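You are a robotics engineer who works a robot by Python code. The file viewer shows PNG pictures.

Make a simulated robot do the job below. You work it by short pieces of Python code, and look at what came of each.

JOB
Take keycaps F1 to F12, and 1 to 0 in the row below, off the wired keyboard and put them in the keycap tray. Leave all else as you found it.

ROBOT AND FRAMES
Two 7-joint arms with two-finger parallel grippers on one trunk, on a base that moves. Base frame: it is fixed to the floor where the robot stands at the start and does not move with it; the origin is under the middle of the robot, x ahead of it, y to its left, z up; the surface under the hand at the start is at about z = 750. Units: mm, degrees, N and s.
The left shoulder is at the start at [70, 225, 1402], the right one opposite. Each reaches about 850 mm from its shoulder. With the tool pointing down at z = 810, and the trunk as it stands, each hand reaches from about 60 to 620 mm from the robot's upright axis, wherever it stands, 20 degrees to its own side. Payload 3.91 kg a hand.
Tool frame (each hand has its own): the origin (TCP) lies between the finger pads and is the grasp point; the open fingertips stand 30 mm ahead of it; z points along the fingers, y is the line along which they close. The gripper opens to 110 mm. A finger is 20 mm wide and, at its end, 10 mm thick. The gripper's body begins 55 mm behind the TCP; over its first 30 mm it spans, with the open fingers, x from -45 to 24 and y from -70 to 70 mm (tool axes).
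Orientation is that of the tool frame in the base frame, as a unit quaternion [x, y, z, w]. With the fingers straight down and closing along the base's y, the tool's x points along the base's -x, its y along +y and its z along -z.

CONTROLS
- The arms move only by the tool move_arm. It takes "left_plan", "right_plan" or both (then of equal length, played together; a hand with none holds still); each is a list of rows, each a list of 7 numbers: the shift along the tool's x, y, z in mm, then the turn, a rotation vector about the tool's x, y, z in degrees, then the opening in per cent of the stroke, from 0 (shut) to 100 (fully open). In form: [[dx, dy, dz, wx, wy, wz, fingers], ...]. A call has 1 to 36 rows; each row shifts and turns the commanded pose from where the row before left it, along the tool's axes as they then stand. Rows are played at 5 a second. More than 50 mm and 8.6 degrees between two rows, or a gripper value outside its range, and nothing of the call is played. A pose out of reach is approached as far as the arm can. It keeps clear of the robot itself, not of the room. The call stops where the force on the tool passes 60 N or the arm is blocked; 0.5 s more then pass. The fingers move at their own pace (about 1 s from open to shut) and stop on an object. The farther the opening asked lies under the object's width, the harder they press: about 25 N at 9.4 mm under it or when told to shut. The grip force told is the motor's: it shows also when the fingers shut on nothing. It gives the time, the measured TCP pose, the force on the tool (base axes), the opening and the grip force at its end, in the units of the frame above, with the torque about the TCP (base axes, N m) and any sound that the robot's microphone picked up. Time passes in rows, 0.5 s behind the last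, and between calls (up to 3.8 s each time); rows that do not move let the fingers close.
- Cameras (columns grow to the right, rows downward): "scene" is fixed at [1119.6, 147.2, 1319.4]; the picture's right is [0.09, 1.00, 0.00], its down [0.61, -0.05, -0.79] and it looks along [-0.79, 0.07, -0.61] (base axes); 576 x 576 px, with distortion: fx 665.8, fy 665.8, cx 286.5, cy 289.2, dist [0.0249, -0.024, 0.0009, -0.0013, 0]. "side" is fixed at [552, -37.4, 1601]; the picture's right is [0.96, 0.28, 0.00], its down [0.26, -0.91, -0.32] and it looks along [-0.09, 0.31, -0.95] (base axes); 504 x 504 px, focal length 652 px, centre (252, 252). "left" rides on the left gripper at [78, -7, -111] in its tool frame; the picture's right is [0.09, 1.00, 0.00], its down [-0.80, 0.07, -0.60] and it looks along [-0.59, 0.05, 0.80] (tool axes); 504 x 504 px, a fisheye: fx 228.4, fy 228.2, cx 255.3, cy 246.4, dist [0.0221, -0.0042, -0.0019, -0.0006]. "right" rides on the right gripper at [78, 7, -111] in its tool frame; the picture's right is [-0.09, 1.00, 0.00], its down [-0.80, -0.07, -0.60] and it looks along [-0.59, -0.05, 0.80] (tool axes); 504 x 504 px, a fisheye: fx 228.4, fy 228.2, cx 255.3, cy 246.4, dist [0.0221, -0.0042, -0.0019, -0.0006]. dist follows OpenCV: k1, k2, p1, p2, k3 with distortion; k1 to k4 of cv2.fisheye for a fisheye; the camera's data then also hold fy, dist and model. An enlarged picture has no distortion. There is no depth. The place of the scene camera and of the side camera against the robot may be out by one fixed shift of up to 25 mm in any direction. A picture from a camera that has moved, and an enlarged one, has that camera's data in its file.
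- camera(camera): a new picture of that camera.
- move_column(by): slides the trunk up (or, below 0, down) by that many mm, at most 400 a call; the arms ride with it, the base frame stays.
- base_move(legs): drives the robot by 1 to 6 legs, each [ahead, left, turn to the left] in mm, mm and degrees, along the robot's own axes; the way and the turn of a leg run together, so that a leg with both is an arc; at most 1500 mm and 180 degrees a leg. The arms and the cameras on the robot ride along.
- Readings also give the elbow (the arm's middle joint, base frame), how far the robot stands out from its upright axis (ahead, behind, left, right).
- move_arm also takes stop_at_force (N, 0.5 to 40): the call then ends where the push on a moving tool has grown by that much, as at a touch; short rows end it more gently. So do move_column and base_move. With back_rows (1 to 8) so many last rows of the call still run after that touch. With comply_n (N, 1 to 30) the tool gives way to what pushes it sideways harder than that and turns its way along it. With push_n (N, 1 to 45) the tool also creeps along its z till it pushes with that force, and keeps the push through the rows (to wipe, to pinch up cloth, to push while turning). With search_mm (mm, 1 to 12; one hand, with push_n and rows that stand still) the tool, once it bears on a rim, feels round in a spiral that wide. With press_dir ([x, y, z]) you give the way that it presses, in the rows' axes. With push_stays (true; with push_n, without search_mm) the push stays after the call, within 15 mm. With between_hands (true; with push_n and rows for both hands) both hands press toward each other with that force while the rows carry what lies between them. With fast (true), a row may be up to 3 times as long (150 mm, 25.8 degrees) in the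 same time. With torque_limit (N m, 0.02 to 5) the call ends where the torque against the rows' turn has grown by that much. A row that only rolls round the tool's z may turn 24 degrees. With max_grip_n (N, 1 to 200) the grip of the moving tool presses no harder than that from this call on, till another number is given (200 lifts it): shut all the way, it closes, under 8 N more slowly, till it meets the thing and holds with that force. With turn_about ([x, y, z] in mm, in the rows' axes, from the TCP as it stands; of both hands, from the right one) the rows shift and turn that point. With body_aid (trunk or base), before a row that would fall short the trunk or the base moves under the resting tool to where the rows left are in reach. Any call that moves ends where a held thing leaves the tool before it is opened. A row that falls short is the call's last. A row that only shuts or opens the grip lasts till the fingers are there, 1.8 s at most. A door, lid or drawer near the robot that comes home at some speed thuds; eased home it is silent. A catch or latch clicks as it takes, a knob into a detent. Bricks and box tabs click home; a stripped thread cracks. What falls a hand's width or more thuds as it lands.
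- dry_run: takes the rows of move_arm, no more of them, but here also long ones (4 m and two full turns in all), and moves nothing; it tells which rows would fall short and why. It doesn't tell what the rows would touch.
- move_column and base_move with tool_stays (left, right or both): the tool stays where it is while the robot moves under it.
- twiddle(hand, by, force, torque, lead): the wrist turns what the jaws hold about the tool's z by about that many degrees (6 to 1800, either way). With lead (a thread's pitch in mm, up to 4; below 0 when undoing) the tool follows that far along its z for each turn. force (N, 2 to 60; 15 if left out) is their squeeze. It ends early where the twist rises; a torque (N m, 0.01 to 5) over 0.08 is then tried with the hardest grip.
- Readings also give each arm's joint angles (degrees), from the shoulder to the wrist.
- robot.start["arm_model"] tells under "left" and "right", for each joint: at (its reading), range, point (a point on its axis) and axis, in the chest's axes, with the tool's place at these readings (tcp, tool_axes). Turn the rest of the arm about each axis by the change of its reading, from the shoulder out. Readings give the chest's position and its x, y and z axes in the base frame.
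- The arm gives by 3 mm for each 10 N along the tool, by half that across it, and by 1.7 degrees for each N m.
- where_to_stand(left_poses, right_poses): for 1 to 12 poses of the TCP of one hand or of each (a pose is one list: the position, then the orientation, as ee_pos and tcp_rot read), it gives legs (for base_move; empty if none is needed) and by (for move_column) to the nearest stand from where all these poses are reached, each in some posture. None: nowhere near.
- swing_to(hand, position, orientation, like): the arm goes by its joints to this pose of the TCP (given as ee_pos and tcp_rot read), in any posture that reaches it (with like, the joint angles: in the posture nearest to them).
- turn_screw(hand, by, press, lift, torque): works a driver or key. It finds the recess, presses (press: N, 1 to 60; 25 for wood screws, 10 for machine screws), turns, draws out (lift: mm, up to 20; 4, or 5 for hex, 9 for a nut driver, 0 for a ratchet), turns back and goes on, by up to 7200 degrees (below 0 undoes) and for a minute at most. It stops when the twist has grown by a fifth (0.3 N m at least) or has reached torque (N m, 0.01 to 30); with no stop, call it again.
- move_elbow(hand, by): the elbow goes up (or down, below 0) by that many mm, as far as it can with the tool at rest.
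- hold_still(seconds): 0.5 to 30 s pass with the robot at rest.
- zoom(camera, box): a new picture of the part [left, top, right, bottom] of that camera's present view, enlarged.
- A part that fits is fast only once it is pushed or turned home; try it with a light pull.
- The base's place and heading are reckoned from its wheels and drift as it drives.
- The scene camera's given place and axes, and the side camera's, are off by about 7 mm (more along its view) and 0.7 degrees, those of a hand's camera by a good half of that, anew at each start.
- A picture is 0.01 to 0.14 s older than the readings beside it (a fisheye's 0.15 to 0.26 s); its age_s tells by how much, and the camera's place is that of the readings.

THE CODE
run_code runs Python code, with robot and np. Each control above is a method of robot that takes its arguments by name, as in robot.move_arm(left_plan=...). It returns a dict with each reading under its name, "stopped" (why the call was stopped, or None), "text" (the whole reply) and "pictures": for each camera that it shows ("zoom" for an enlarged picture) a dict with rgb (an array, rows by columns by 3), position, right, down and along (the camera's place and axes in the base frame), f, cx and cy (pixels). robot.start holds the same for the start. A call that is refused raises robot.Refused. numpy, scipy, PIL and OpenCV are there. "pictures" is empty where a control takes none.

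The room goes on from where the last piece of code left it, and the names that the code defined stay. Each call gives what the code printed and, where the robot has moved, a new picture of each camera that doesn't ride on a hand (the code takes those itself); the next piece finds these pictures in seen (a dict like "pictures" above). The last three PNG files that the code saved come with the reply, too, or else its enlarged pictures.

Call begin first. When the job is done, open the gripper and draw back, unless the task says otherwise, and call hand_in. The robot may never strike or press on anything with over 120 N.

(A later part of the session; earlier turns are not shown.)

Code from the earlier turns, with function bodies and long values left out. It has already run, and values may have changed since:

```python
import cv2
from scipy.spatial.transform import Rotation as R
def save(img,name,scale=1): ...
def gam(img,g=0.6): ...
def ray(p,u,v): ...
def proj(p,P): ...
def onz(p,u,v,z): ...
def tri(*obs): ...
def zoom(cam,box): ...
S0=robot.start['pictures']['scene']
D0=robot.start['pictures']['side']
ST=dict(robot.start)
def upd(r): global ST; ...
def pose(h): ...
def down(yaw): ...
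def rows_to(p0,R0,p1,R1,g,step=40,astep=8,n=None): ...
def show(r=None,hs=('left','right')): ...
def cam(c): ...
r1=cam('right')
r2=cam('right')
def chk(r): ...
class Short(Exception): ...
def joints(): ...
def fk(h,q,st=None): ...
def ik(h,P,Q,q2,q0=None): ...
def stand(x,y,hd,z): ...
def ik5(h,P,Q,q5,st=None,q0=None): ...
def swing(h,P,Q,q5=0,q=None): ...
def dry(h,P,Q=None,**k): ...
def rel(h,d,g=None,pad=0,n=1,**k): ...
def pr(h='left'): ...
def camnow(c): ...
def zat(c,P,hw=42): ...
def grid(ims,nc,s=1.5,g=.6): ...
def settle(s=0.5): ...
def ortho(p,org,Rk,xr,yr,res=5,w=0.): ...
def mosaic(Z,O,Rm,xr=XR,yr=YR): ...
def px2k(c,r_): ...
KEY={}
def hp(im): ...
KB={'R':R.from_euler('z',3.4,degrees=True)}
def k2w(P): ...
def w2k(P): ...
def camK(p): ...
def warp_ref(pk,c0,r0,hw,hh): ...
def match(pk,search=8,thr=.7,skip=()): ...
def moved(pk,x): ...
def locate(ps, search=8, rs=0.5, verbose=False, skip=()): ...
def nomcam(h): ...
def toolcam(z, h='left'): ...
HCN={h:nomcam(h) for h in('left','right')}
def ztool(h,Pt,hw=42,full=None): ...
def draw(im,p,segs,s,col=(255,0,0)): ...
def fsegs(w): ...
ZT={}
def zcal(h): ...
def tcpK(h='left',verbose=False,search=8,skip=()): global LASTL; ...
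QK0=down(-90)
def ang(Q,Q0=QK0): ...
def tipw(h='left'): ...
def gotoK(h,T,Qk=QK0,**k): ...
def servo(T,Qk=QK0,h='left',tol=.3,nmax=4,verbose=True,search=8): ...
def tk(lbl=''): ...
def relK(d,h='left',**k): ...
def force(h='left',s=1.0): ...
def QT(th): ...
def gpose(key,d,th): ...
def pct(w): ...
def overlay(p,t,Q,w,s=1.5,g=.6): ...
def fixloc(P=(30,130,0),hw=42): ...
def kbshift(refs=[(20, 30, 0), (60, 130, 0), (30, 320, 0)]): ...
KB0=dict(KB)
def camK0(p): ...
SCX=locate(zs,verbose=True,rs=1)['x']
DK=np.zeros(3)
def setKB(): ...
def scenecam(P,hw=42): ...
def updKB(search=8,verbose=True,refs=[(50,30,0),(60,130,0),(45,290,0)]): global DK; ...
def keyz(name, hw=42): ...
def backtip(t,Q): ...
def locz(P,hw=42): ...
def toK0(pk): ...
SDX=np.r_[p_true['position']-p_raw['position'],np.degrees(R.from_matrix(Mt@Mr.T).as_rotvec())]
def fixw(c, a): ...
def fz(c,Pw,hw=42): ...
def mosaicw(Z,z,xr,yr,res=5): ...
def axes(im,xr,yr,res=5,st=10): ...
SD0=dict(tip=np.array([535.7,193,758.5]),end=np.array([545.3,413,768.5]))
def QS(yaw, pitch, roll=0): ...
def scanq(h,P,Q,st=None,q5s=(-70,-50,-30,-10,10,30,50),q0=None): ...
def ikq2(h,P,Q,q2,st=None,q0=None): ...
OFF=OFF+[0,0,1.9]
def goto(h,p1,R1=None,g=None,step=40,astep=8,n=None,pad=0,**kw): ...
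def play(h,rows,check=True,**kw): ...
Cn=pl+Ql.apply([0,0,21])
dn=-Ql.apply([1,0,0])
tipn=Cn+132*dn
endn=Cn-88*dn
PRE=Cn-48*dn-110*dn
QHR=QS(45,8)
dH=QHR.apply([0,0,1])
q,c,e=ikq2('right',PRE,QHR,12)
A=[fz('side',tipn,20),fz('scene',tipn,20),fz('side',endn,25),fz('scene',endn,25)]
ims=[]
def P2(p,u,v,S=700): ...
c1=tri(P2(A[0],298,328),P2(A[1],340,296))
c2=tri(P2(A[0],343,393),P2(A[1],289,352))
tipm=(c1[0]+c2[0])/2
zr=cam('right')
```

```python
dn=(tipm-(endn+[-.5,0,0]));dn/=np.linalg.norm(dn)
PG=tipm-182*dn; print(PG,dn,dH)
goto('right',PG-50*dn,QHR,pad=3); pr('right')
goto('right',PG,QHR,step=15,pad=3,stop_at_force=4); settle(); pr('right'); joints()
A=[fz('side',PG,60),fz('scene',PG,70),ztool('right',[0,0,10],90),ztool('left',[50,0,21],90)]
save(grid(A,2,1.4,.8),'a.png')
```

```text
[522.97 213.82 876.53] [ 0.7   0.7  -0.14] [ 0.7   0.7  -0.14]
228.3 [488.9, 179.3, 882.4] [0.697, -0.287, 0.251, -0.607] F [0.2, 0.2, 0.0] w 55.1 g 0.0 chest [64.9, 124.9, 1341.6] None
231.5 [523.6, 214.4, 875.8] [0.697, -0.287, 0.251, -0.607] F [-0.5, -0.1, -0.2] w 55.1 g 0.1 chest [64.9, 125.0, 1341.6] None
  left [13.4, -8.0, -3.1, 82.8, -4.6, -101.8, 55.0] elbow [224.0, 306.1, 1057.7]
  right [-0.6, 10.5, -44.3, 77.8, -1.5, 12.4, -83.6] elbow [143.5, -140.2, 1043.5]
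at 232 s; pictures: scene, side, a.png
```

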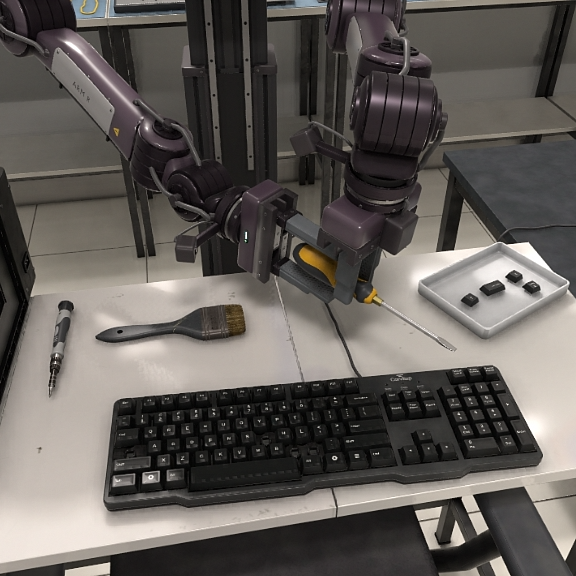

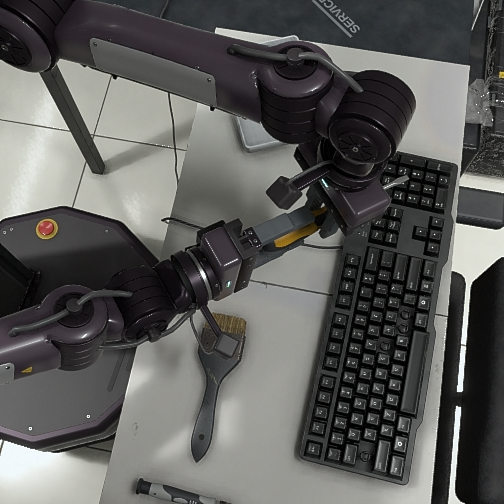

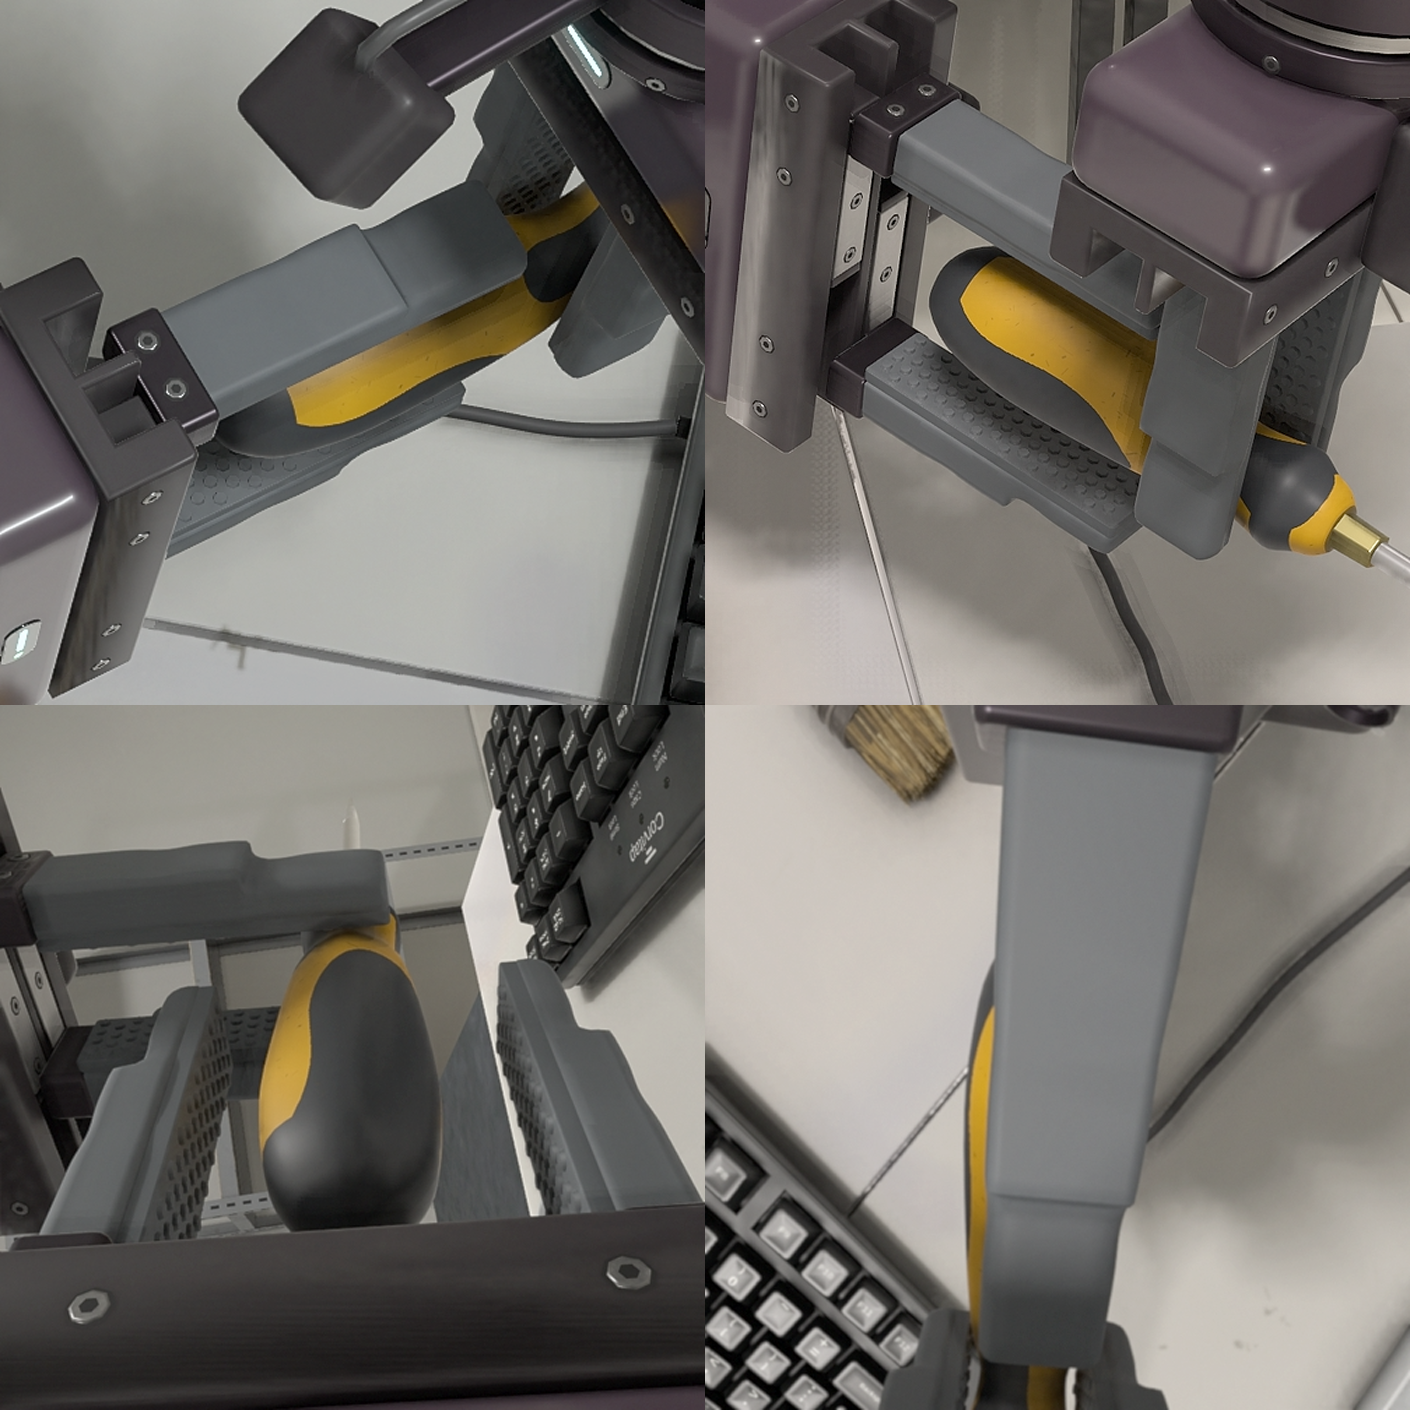

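```python
HAND=dict(left=pose('left'),right=pose('right'),lq=ST['left_joint angles'],rq=ST['right_joint angles'])
rel('right',[0,0,0],g=0,pad=7); settle(); show()
assert 26<ST['right_gripper_width']<34
rel('left',[0,0,0],g=pct(50),pad=5); settle(); show()
pl,Ql=pose('left')
for P,Q in [(pl+[25,25,35],Ql)]:
    goto('left',P,Q,pad=1)
show();joints()
print(dry('left',[590,350,900],down(-20)))
A=[ztool('right',[0,0,182],25),ztool('right',[0,0,60],90)]
save(grid(A,2,1.4,.8),'a.png')
```

```text
t 234.4 stopped None
  left [562.3 251.2 889.4] z [-0.096, -0.096, -0.991] x [-0.7, -0.701, 0.136] F [-0.5 -0.1 -4.3] w 25.7 g 25.1
  right [523.6 213.9 877.6] z [0.697, 0.703, -0.139] x [0.71, -0.704, -0.005] F [-1.4  0.2  3.5] w 29.8 g 24.8
t 236.8 stopped None
  left [562.4 251.4 889.6] z [-0.096, -0.096, -0.991] x [-0.7, -0.701, 0.136] F [-0.4  0.3  0.4] w 48.5 g 0.0
  right [524.2 214.1 875.1] z [0.697, 0.701, -0.149] x [0.709, -0.705, 0.001] F [ 0.2  0.5 -0.2] w 29.8 g 25.0
t 237.8 stopped None
  left [587.6 276.7 925.8] z [-0.096, -0.096, -0.991] x [-0.7, -0.701, 0.136] F [ 0.2 -0.3 -1.1] w 48.5 g 0.0
  right [524.  213.8 875.2] z [0.697, 0.701, -0.149] x [0.709, -0.705, 0.001] F [ 0.2  0.2 -0.5] w 29.8 g 25.4
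  left [18.6, -7.4, 0.3, 82.3, -4.8, -106.4, 52.4] elbow [245.0, 312.1, 1067.1]
  right [-0.6, 10.7, -44.3, 78.3, -1.6, 11.5, -83.4] elbow [141.8, -141.3, 1042.9]
left hand would fall short: row 6, 8, 9 (row 6: the arm would meet the robot's body; short by 4.0 mm and 4.0 degrees; another posture of the arm reaches the last pose; with body_aid the robot looks for a place from which the rows are in reach)
at 238 s; pictures: scene, side, a.png
```

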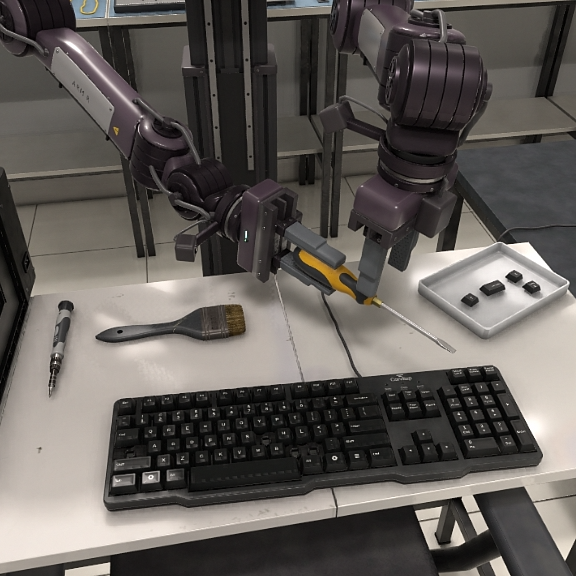

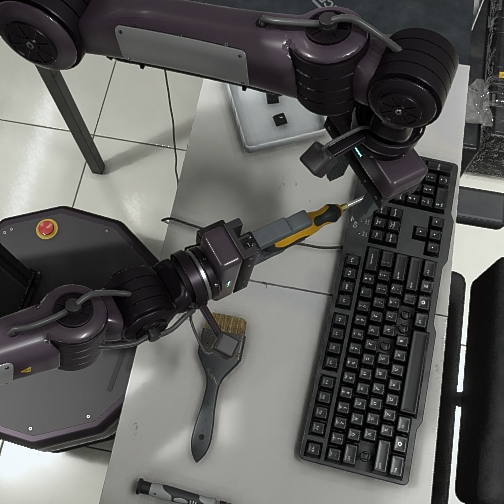

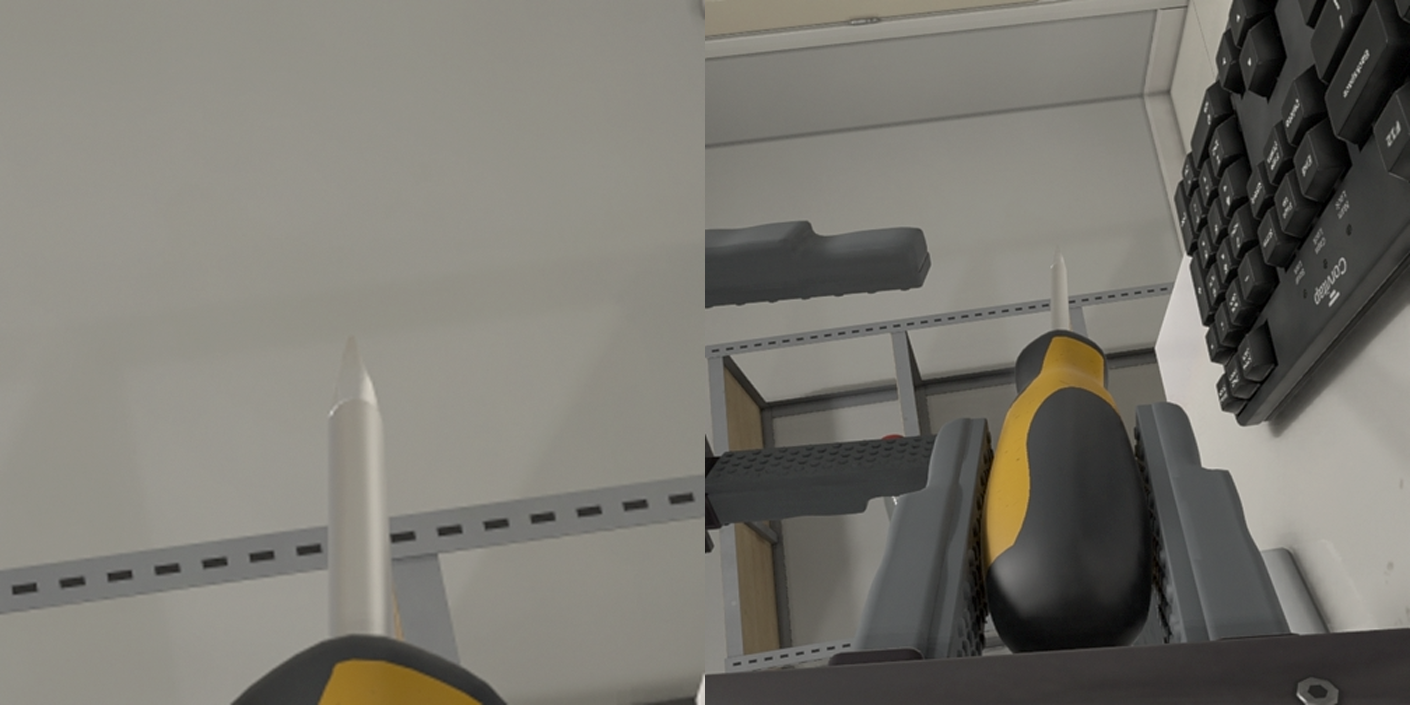

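```python
FIX0=dict(KB0); OFF0=OFF.copy()
def fixK0(c,a):
    d=dict(a);d['position']=FIX0['R'].inv().apply(a['position']-OFF0-FIX0['o'])
    for k in ('right','down','along'): d[k]=FIX0['R'].inv().apply(a[k])
    return moved(d,SCX if c=='scene' else SDX)
def xf(p,Q,o):
    d=dict(p);d['position']=Q.apply(p['position'])+o
    for k in ('right','down','along'): d[k]=Q.apply(p[k])
    return d
def fixK(c,a):
    Rz=R.from_euler('z',DK[2],degrees=True).inv(); return xf(fixK0(c,a),Rz,-Rz.apply([DK[0],DK[1],0]))
def fixw(c,a): return xf(fixK0(c,a),KB0['R'],KB0['o'])
def fk_(c,P,hw=42):
    u,v=proj(fixK(c,S0 if c=='scene' else D0),P)[0];W=576 if c=='scene' else 504
    u=np.clip(u,hw,W-hw);v=np.clip(v,hw,W-hw)
    return fixK(c,zoom(c,[u-hw,v-hw,u+hw,v+hw]))
def scenecam(P,hw=42): return fk_('scene',P,hw)
def w2k0(P): return KB0['R'].inv().apply(np.asarray(P)-KB0['o'])
def k02w(P): return KB0['o']+KB0['R'].apply(P)
SD0K={k:w2k0(v) for k,v in SD0.items()}
updKB()
print('box on floor',tri((r1,268/1.6,50/1.6),(r2,(1073-806)/1.6,40/1.6)),onz(r1,268/1.6,50/1.6,0),onz(r1,300/1.6,42/1.6,0),onz(r1,300/1.6,42/1.6,150))
pr_,Qr=pose('right')
goto('right',pr_-60*dH+[0,0,0],Qr,pad=0)
Q=QS(8,25);goto('right',np.array([570,150,810])-Q.apply([0,0,182]),Q,pad=2); show(); joints()
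swing('left',[590,300,890],down(-87),0); show(); joints()
save(gam(cam('right')['rgb'],.7),'a.png',2)
```

```text
kb: n 43 res 0.02 step [-0.01  0.01 -0.01] total [ 5.4   0.9  -1.19]
box on floor (array([-264.83, -517.36, -340.03]), [1.300805466620767, 1.300805466620853]) [-138.47 -408.26    0.  ] [-137.37 -309.5     0.  ] [ -81.71 -273.62  150.  ]
t 240.3 stopped None
  left [587.8 277.1 924.8] z [-0.098, -0.097, -0.99] x [-0.7, -0.701, 0.138] F [ 0.8 -0.6  0.8] w 48.5 g 0.0
  right [407.4 128.3 887.2] z [0.895, 0.125, -0.427] x [0.138, -0.99, -0.001] F [-0.5 -0.5 -0.7] w 29.8 g 24.9
  left [18.8, -7.4, 0.4, 81.9, -4.8, -106.2, 52.4] elbow [245.9, 310.3, 1070.0]
  right [-33.6, 2.7, -43.3, 102.7, 35.8, -1.6, -99.3] elbow [-24.7, -100.3, 1085.4]
like [ 15.73  -1.61  -5.68  80.93  -0.   -96.74 -80.82] 3.5895558229718114e-26 [ 232.25  338.76 1057.72]
t 243.5 stopped None
  left [589.9 300.2 890.2] z [-0.003, -0.0, -1.0] x [-0.048, 0.999, 0.0] F [0.2 0.2 0.4] w 48.5 g 0.0
  right [407.2 128.7 887.3] z [0.897, 0.125, -0.424] x [0.138, -0.99, -0.001] F [-0.2 -1.1 -0.3] w 29.8 g 25.1
  left [15.3, -1.8, -4.7, 81.6, -4.3, -97.0, -77.7] elbow [229.1, 338.5, 1056.4]
  right [-33.6, 2.8, -43.3, 102.7, 35.7, -1.6, -99.3] elbow [-24.0, -99.4, 1080.7]
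at 243 s; pictures: scene, side, a.png
```

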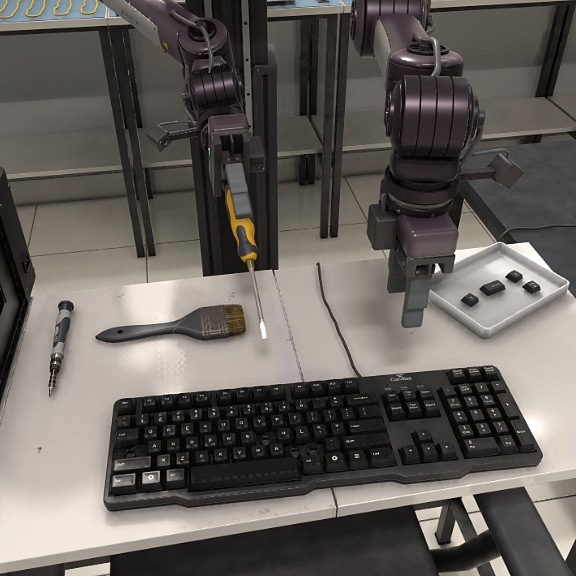

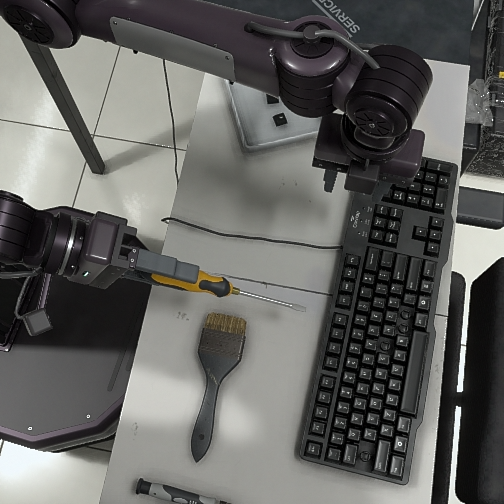

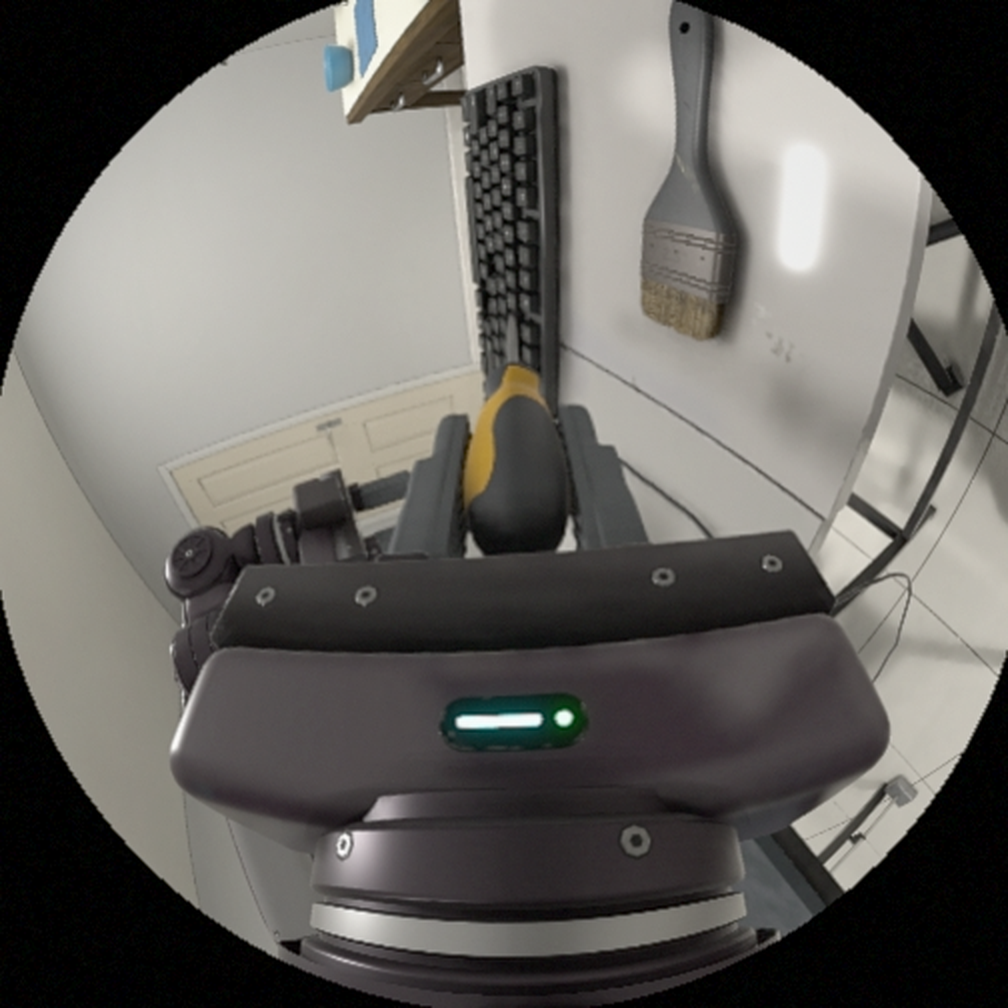

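```python
BOXR=[200,90,310,200]
def zcalR():
    z=zoom('right',BOXR); z['full']=cam('right'); t=toolcam(z,'right'); ZT['right']=np.stack([t[k] for k in('right','down','along')],1)
zcalR()
def toolK_right(verbose=False,search=8,skip=()):
    global LASTR
    z=zoom('right',BOXR); L=locate(z,search=search,verbose=verbose,skip=skip)
    if L is None: raise Short('no match')
    pk=L['pk'][0]; M=np.stack([pk[k] for k in('right','down','along')],1)@ZT['right'].T
    Q=R.from_matrix(M); LASTR=L
    return pk['position']-Q.apply(HCN['right']['position']),Q
Qs=QS(3,25); gotoR=lambda T,Q,**k: goto('right',k2w(T)-(KB['R']*Q).apply(TIP),KB['R']*Q,**k)
TIP=np.array([0,0,182.])
gotoR([-30,140,5],QS(0,25),pad=3); settle()
p,Q=toolK_right(True); print(p,w2k(pose('right')[0]),ang(Q,QS(0,25)),p+Q.apply(TIP))
T=p+Q.apply(TIP)
A=[fk_('side',T,12),fk_('scene',T,12),LASTR['pk'][0],ztool('right',TIP,12)]
save(grid(A,2,700/504,.7),'a.png')
```

```text
n 37 med 0.04 x [-4.18 -2.03  5.72 -0.09  0.35  0.12] out []
[-199.57  135.1    84.14] [-195.51  136.7    81.3 ] [-0.19  0.26  0.14] [-34.97 135.25   6.48]
at 245 s; pictures: scene, side, a.png
```

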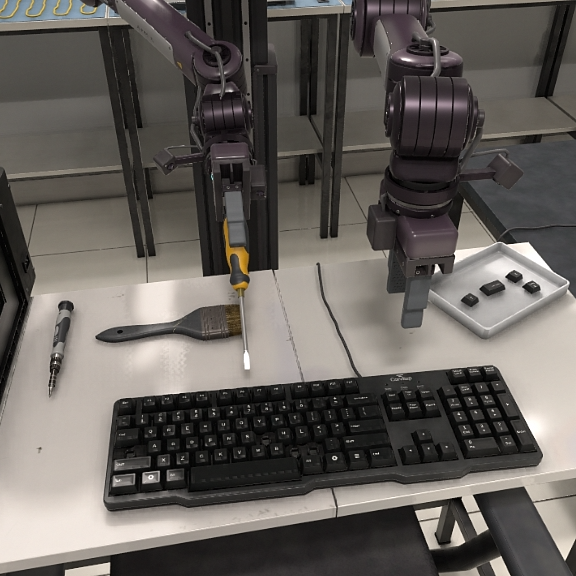

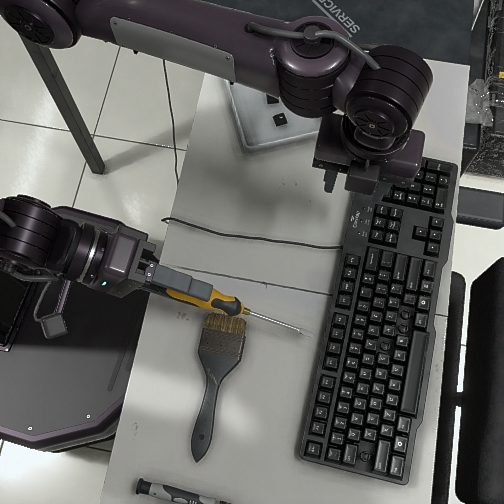

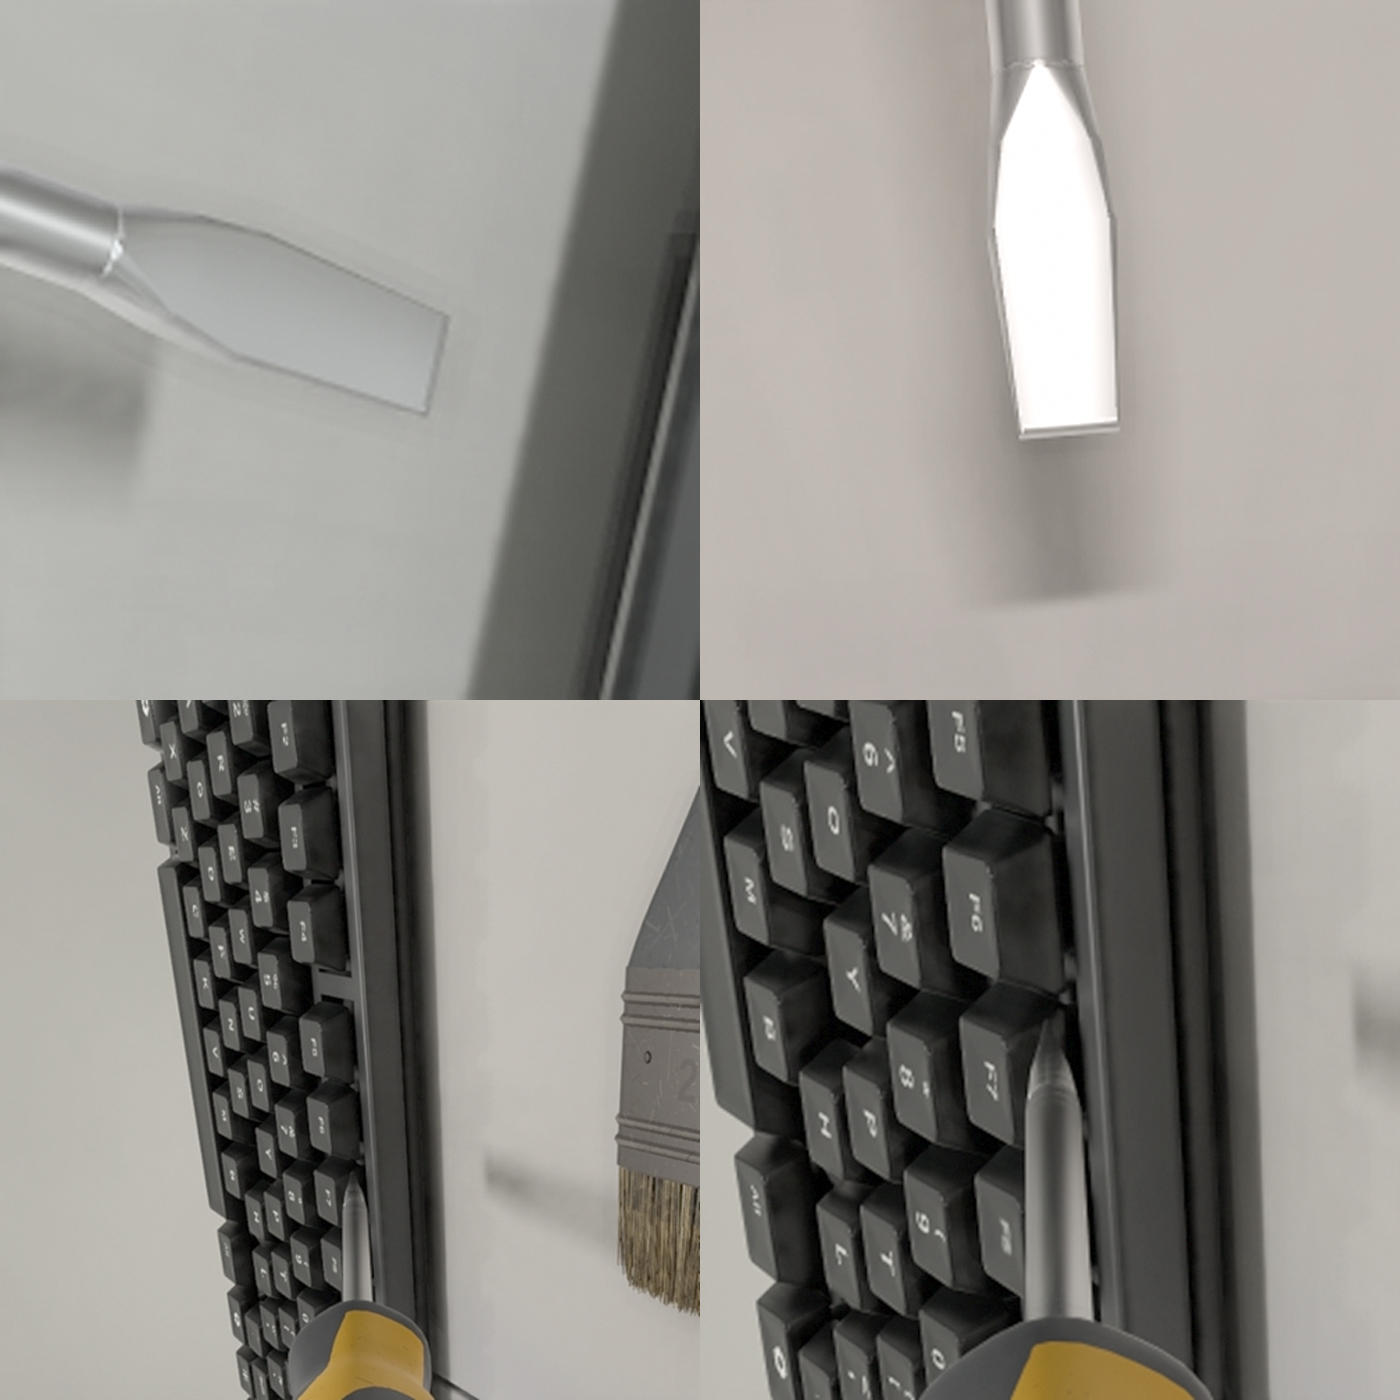

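```python
c1=tri(P2(A[0],449,315),P2(A[1],420,426));c2=tri(P2(A[0],428,413),P2(A[1],319,434))
s1=tri(P2(A[0],272,235),P2(A[1],414,217));s2=tri(P2(A[0],238,358),P2(A[1],291,229))
for a in(c1,c2,s1,s2): print(a,Q.inv().apply(a[0]-p))
TIP=Q.inv().apply((c1[0]+c2[0])/2-p); print(TIP)
SLIP0=cv2.cvtColor(zoom('right',[230,145,290,205])['rgb'],cv2.COLOR_RGB2HSV)
def slip():
    im=cv2.cvtColor(zoom('right',[230,145,290,205])['rgb'],cv2.COLOR_RGB2HSV)
    def m(h): return cv2.GaussianBlur(((h[...,1]>130)&(h[...,2]>70)&(h[...,0]>12)&(h[...,0]<32)).astype(np.float32),(0,0),2)
    a,b=m(SLIP0),m(im);T=a[290:440,180:360];r_=cv2.matchTemplate(b,T,cv2.TM_CCOEFF_NORMED);_,mx,_,(j,i)=cv2.minMaxLoc(r_)
    return (j-180,i-290,round(mx,2))
print(slip())
goto('right',pose('right')[0]+[0,0,25],pad=1)
r_=chk(upd(robot.base_move(legs=[[0,-120,0]]))); print(ST['robot x, y, heading']); show(); joints()
save(cv2.cvtColor(SLIP0,cv2.COLOR_HSV2RGB),'a.png')
```

```text
(array([-29.89, 139.02,   4.66]), [0.06264235243446341, 0.06264235243451471]) [ -3.76  -0.53 187.37]
(array([-29.86, 133.04,   4.78]), [0.005840457438989399, 0.005840457439019821]) [  2.21  -0.63 187.34]
(array([-40.99, 139.72,  11.15]), [0.11112374676688695, 0.11112374676687037]) [ -4.47  -1.67 174.56]
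(array([-41.34, 132.35,  10.71]), [0.08403062298209107, 0.08403062298206145]) [  2.89  -1.09 174.43]
[ -0.78  -0.58 187.36]
(81, -112, 1.0)
[64.1, 5.6, -0.3]
t 248.1 stopped None
  left [589.4 181.5 890.5] z [-0.003, -0.0, -1.0] x [-0.051, 0.999, 0.0] F [ 0.1 -0.3 -0.1] w 48.5 g 0.0
  right [421.7   5.2 880.7] z [0.908, 0.038, -0.418] x [0.04, -0.999, -0.003] F [ 0.2  0.2 -1.3] w 29.8 g 24.3
  left [15.3, -1.8, -4.7, 81.5, -4.3, -96.9, -77.5] elbow [230.6, 219.2, 1061.7]
  right [-31.9, -1.7, -42.2, 98.8, 39.3, 0.3, -98.6] elbow [-15.5, -195.7, 1076.4]
at 248 s; pictures: scene, side, a.png
```

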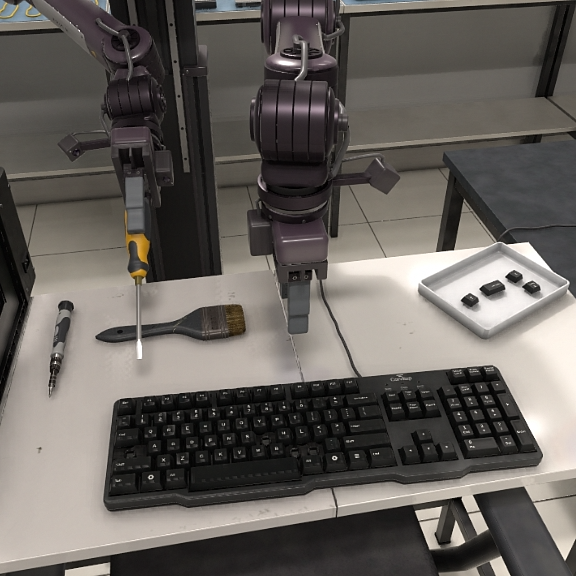

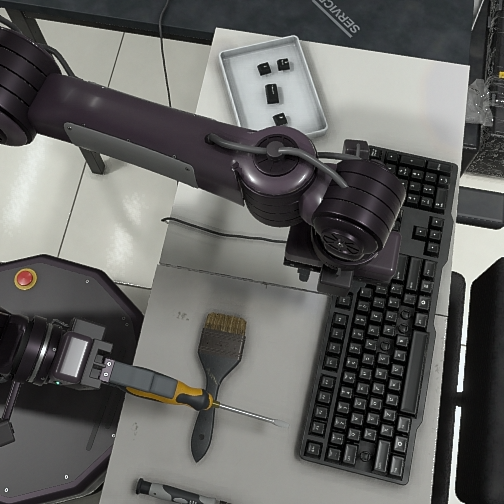

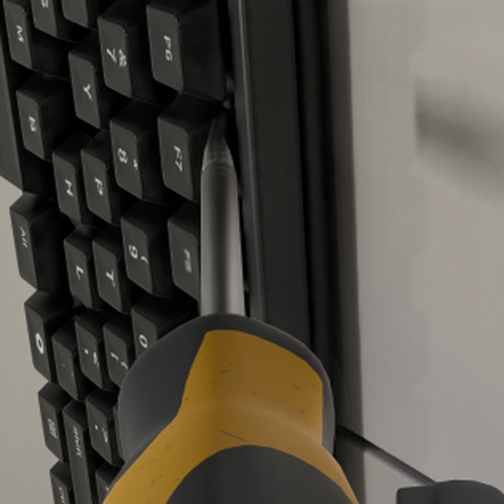

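```python
def slip():
    im=cv2.cvtColor(zoom('right',[230,145,290,205])['rgb'],cv2.COLOR_RGB2HSV)
    def m(h): return cv2.GaussianBlur(((h[...,1]>130)&(h[...,2]>50)&(h[...,0]>12)&(h[...,0]<32)).astype(np.float32),(0,0),2)
    a,b=m(SLIP0),m(im);T=a[300:420,170:350];r_=cv2.matchTemplate(b,T,cv2.TM_SQDIFF);mn,_,(j,i),_=cv2.minMaxLoc(r_)
    return (j-170,i-300,int(mn))
print(slip())
def rereg():
    t,Q=tcpK(search=12); pw,Qw=pose('left'); tw=tipw()
    dy=(Qw*(KB['R']*Q).inv()).as_rotvec()[2]
    KB0['R']=R.from_rotvec([0,0,dy])*KB0['R']; setKB()
    e=tw-k2w(t); e[2]=0; KB0['o']=KB0['o']+e; setKB(); print('rereg',np.degrees(dy).round(2),e)
gotoK('left',[10,150,60],QK0,pad=3); settle(); rereg()
gotoK('left',[10,170,70],QK0,pad=3); settle(); tk()
TIPR=np.array([-.5,-.3,182.5])
def tipR(verbose=False,skip=()):
    p,Q=toolK_right(verbose,skip=skip); return p+Q.apply(TIP),Q
def gotoR(T,Q,**k): return goto('right',k2w(T)-(KB['R']*Q).apply(TIPR),KB['R']*Q,**k)
def rowsR(t,Q,T,Q1,step=10,astep=8,n=None):
    # rows that carry the blade tip straight from (t,Q) to (T,Q1); all in K frame
    t=np.array(t,float);T=np.array(T,float);rv=(Q.inv()*Q1).as_rotvec()
    if n is None: n=int(max(1,np.ceil(np.linalg.norm(T-t)/step),np.ceil(np.degrees(np.linalg.norm(rv))/astep)))
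    rows=[]
    for i in range(n):
        Qa=Q*R.from_rotvec(rv*i/n);Qb=Q*R.from_rotvec(rv*(i+1)/n)
        pa=t+(T-t)*i/n-Qa.apply(TIPR);pb=t+(T-t)*(i+1)/n-Qb.apply(TIPR)
        rows.append([*map(float,Qa.inv().apply(pb-pa)),*map(float,np.degrees(rv/n)),0.])
    return rows
ZR=[[0,0,0,0,0,0,0.]]
def servoR(T,Q1,tol=.5,nmax=4,verbose=True):
    for i in range(nmax+1):
        t,Q=tipR();e=np.array(T)-t;a=ang(Q,Q1)
        if verbose: print('  blade',t,'ang',a)
        if (np.abs(e)<tol).all() and np.abs(a).max()<1.5 or i==nmax: return t,Q
        play('right',rowsR(t,Q,T,Q1 if np.abs(a).max()>.7 else Q)+ZR*4,check=np.linalg.norm(e)>5)
gotoR(KEY['F1']+[-25,1,6],QS(0,25),pad=3)
t,Q=servoR(KEY['F1']+[-22,1,4],QS(0,25),tol=1)
for a0,a1 in((0,-30),(-30,-60),(-60,0)):
    play('right',rowsR(t,QS(0,25,a0),t,QS(0,25,a1))+ZR*4); t1,Q1=tipR(True); print(a1,t1-t,ang(Q1,QS(0,25,a1))); joints()
save(np.zeros((8,8,3)),'a.png')
```

```text
(0, 0, 4)
rereg -0.25 [1.33 1.21 0.  ]
 tip [  8.84 170.4   69.98] ang [-0.1  -0.14 -0.02] | read [  8.85 170.89  69.9 ] n 32 F [-0.4, -0.3, 0.2] t 251.4
  blade [-23.33  23.81   5.35] ang [-0.02  0.42 -0.41]
  blade [-22.63  26.74   4.01] ang [-0.06  0.39 -0.41]
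n 31 med 0.03 x [-3.07  0.56  5.58 -0.24  0.28 -0.41] out []
-30 [-0.02  0.4   0.47] [-0.21  0.51 -0.4 ]
  left [23.1, -2.8, -6.1, 68.7, -4.7, -91.6, -76.4] elbow [268.1, 214.0, 1073.8]
  right [-23.8, -0.2, -47.4, 90.4, 45.4, -1.6, -121.3] elbow [19.7, -201.4, 1062.7]
n 34 med 0.03 x [-2.24  3.26  4.91 -0.26  0.16 -0.44] out []
-60 [0.74 1.36 0.79] [-0.15  0.36 -0.72]
  left [23.1, -2.8, -6.1, 68.7, -4.7, -91.6, -76.4] elbow [268.1, 214.0, 1073.8]
  right [-19.2, 3.4, -53.6, 89.4, 51.3, -5.4, -146.6] elbow [43.3, -216.9, 1050.6]
n 19 med 0.04 x [-1.01 -0.94  5.38 -0.04  0.41 -0.19] out []
0 [-0.82  0.37  0.1 ] [-0.05  0.67 -0.09]
  left [23.2, -2.8, -6.1, 68.8, -4.7, -91.7, -76.4] elbow [268.1, 214.0, 1073.8]
  right [-28.2, -4.4, -41.3, 91.5, 38.9, 1.8, -96.5] elbow [3.7, -181.5, 1069.9]
at 260 s; pictures: scene, side, a.png
```

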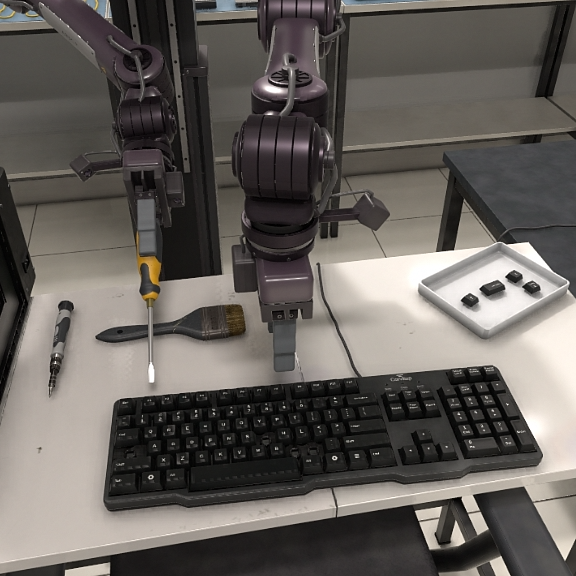

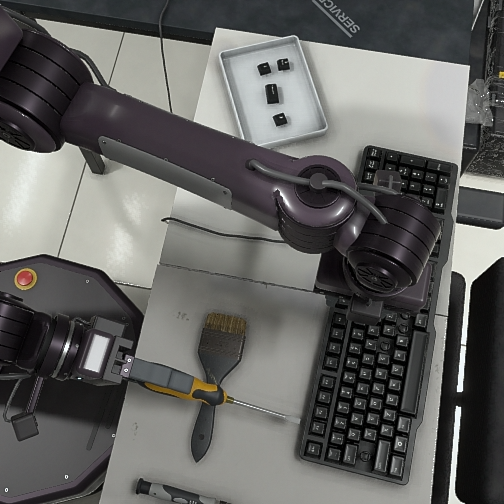

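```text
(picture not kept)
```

```python
def fR(s=.6):
    r=settle(s); return KB['R'].inv().apply(np.array(r['right_mean force']))
def stepR(d,pad=3): return relK(d,h='right',pad=pad)
def views(key,name='a.png',extra=()):
    P=KEY[key]+[-3,0,-3]
    z=zoom('right',[255-28,160-28,255+28,160+28])
    save(grid([fk_('side',P,20),fk_('scene',P,22),z,*extra],3 if len(extra)!=1 else 2,1.2,.55),name)
K1=KEY['F1']
t,Q=servoR(K1+[-12.5,1,-6],QS(0,25),tol=.7); f0=fR(1); print(f0)
for i in range(5):
    stepR([0,0,-1]); f=fR(1)-f0; t,Q=tipR(); print(t-K1,f)
    if f[2]>.9: break
for i in range(6):
    stepR([1.1,0,-.25]); f=fR(1)-f0; t,Q=tipR(skip=('F1',)); print(t-K1,f)
    if t[0]>-7.3 or f[0]<-1.8: break
print(slip()); updKB(); views('F1')
```

```text
blade [-23.43  27.11   4.11] ang [-0.05  0.67 -0.08]
  blade [-12.53  26.08  -6.56] ang [-0.16  0.64 -0.08]
[-0.09  0.1  -0.91]
[-12.81   0.85  -7.09] [-0.21 -0.06  0.12]
[-11.73   0.32  -7.65] [ 0.36 -0.17  0.4 ]
[-11.82   0.32  -7.65] [ 0.1  -0.52  1.37]
[-11.04   0.23  -7.73] [-0.05  0.32  0.8 ]
[-10.1    0.4   -7.66] [ 0.19 -0.04  1.18]
[-9.1   0.65 -8.03] [ 0.71 -0.13  1.15]
[-8.03  0.85 -8.44] [0.51 0.1  1.18]
[-7.25  0.7  -8.76] [-0.   -0.03  1.78]
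(-1, 0, 10)
kb: n 43 res 0.02 step [-0.  0.  0.] total [ 5.4   0.9  -1.19]
at 277 s; pictures: scene, side, a.png
```

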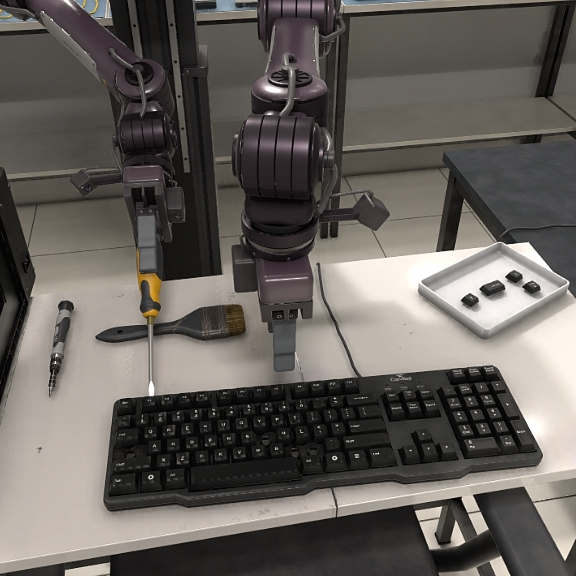

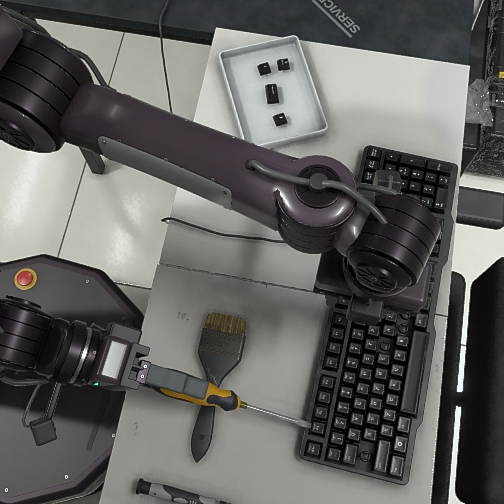

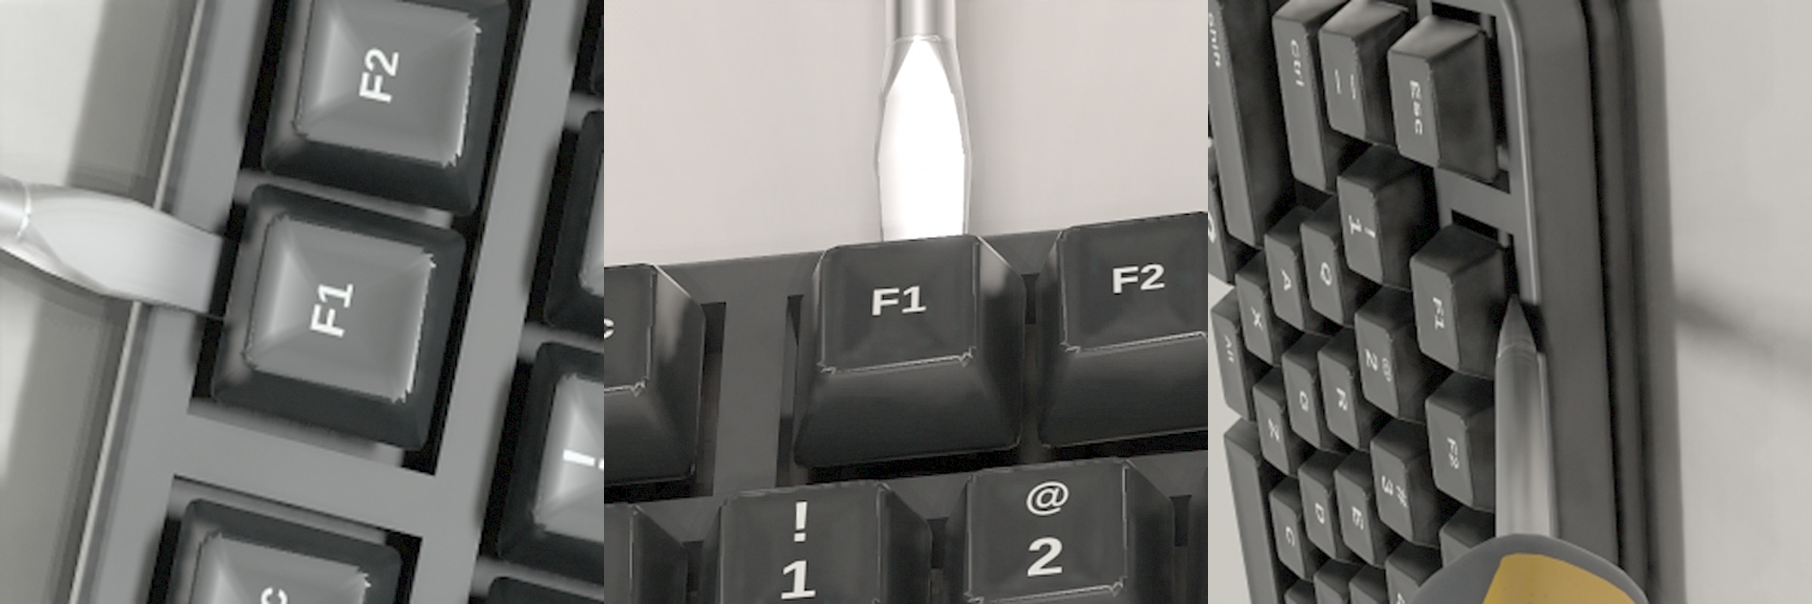

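```python
def twist_rows(a0,a1,p=25,yaw=0,n=None,adv=0.,up=0.):
    # about the blade edge that stays on the case
    n=n or int(np.ceil(abs(a1-a0)/8)); rows=[]; sg=-1 if min(a0,a1)<0 else 1
    E=np.array([sg*3.1,0,0]); d=QS(yaw,p).apply([0,0,1])
    for i in range(n):
        b0=a0+(a1-a0)*i/n;b1=a0+(a1-a0)*(i+1)/n;Qa,Qb=QS(yaw,p,b0),QS(yaw,p,b1)
        rows+=rowsR(-Qa.apply(E),Qa,-Qb.apply(E)+(adv*d+[0,0,up])/n,Qb,n=1)
    return rows
def capshift(key):
    out=[]
    obs=[]
    for c in('side','scene'):
        pk=fk_(c,KEY[key],30); m=[a for a in match(pk,7,thr=.55) if a[0]==key]
        if m: obs.append((pk,*m[0][2]));P=m[0][1]
    if len(obs)==2:
        X,e=tri(*obs);return (X-P).round(2),round(e[0],2)
def momR(): return QS(0,25).inv().apply(KB['R'].inv().apply(np.array(ST['right_moment'])))
stepR([.5,0,0]); print(tipR()[0]-K1,fR()-f0,capshift('F1'))
IM=[]
a0=0
for a1 in (-10,-20,-30,-40):
    play('right',twist_rows(a0,a1,n=3)+ZR*3); a0=a1
    f=fR(.6)-f0; t,Q=tipR(skip=('F1',)); print(a1,t-K1,ang(Q,QS(0,25,a1)),f,momR(),capshift('F1'),slip())
    IM+=[fk_('side',K1,20),fk_('scene',K1,22),zoom('right',[255-28,160-28,255+28,160+28])]
save(grid(IM,3,.95,.55),'a.png')
```

```text
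[-6.91  0.74 -8.94] [-0.63  0.21  2.27] (array([ 0.04,  0.01, -0.08]), 0.02)
  !! heard: pop
-10 [-5.87  0.05 -8.76] [-0.29  0.32 -0.3 ] [0.14 0.31 1.68] [ 0.24 -0.05  0.  ] (array([ 1.29, -0.11,  0.28]), 0.03) (-1, 1, 8)
-20 [-5.71  0.23 -8.38] [-0.11  0.48 -0.4 ] [-0.07  0.05  0.67] [ 0.09 -0.05 -0.01] (array([ 1.89, -0.02,  0.64]), 0.02) (-1, 1, 9)
-30 [-5.46  0.79 -8.08] [-0.2   0.54 -0.64] [-1.54 -0.28  0.78] [-0.01  0.   -0.01] (array([ 3.08, -0.13,  1.03]), 0.03) (-1, 1, 10)
-40 [-5.47  1.73 -7.65] [-0.2   0.55 -0.82] [ 0.51 -0.26  0.24] [0.03 0.   0.02] (array([ 3.88, -0.05,  1.3 ]), 0.03) (-1, 0, 12)
at 287 s; pictures: scene, side, a.png
```

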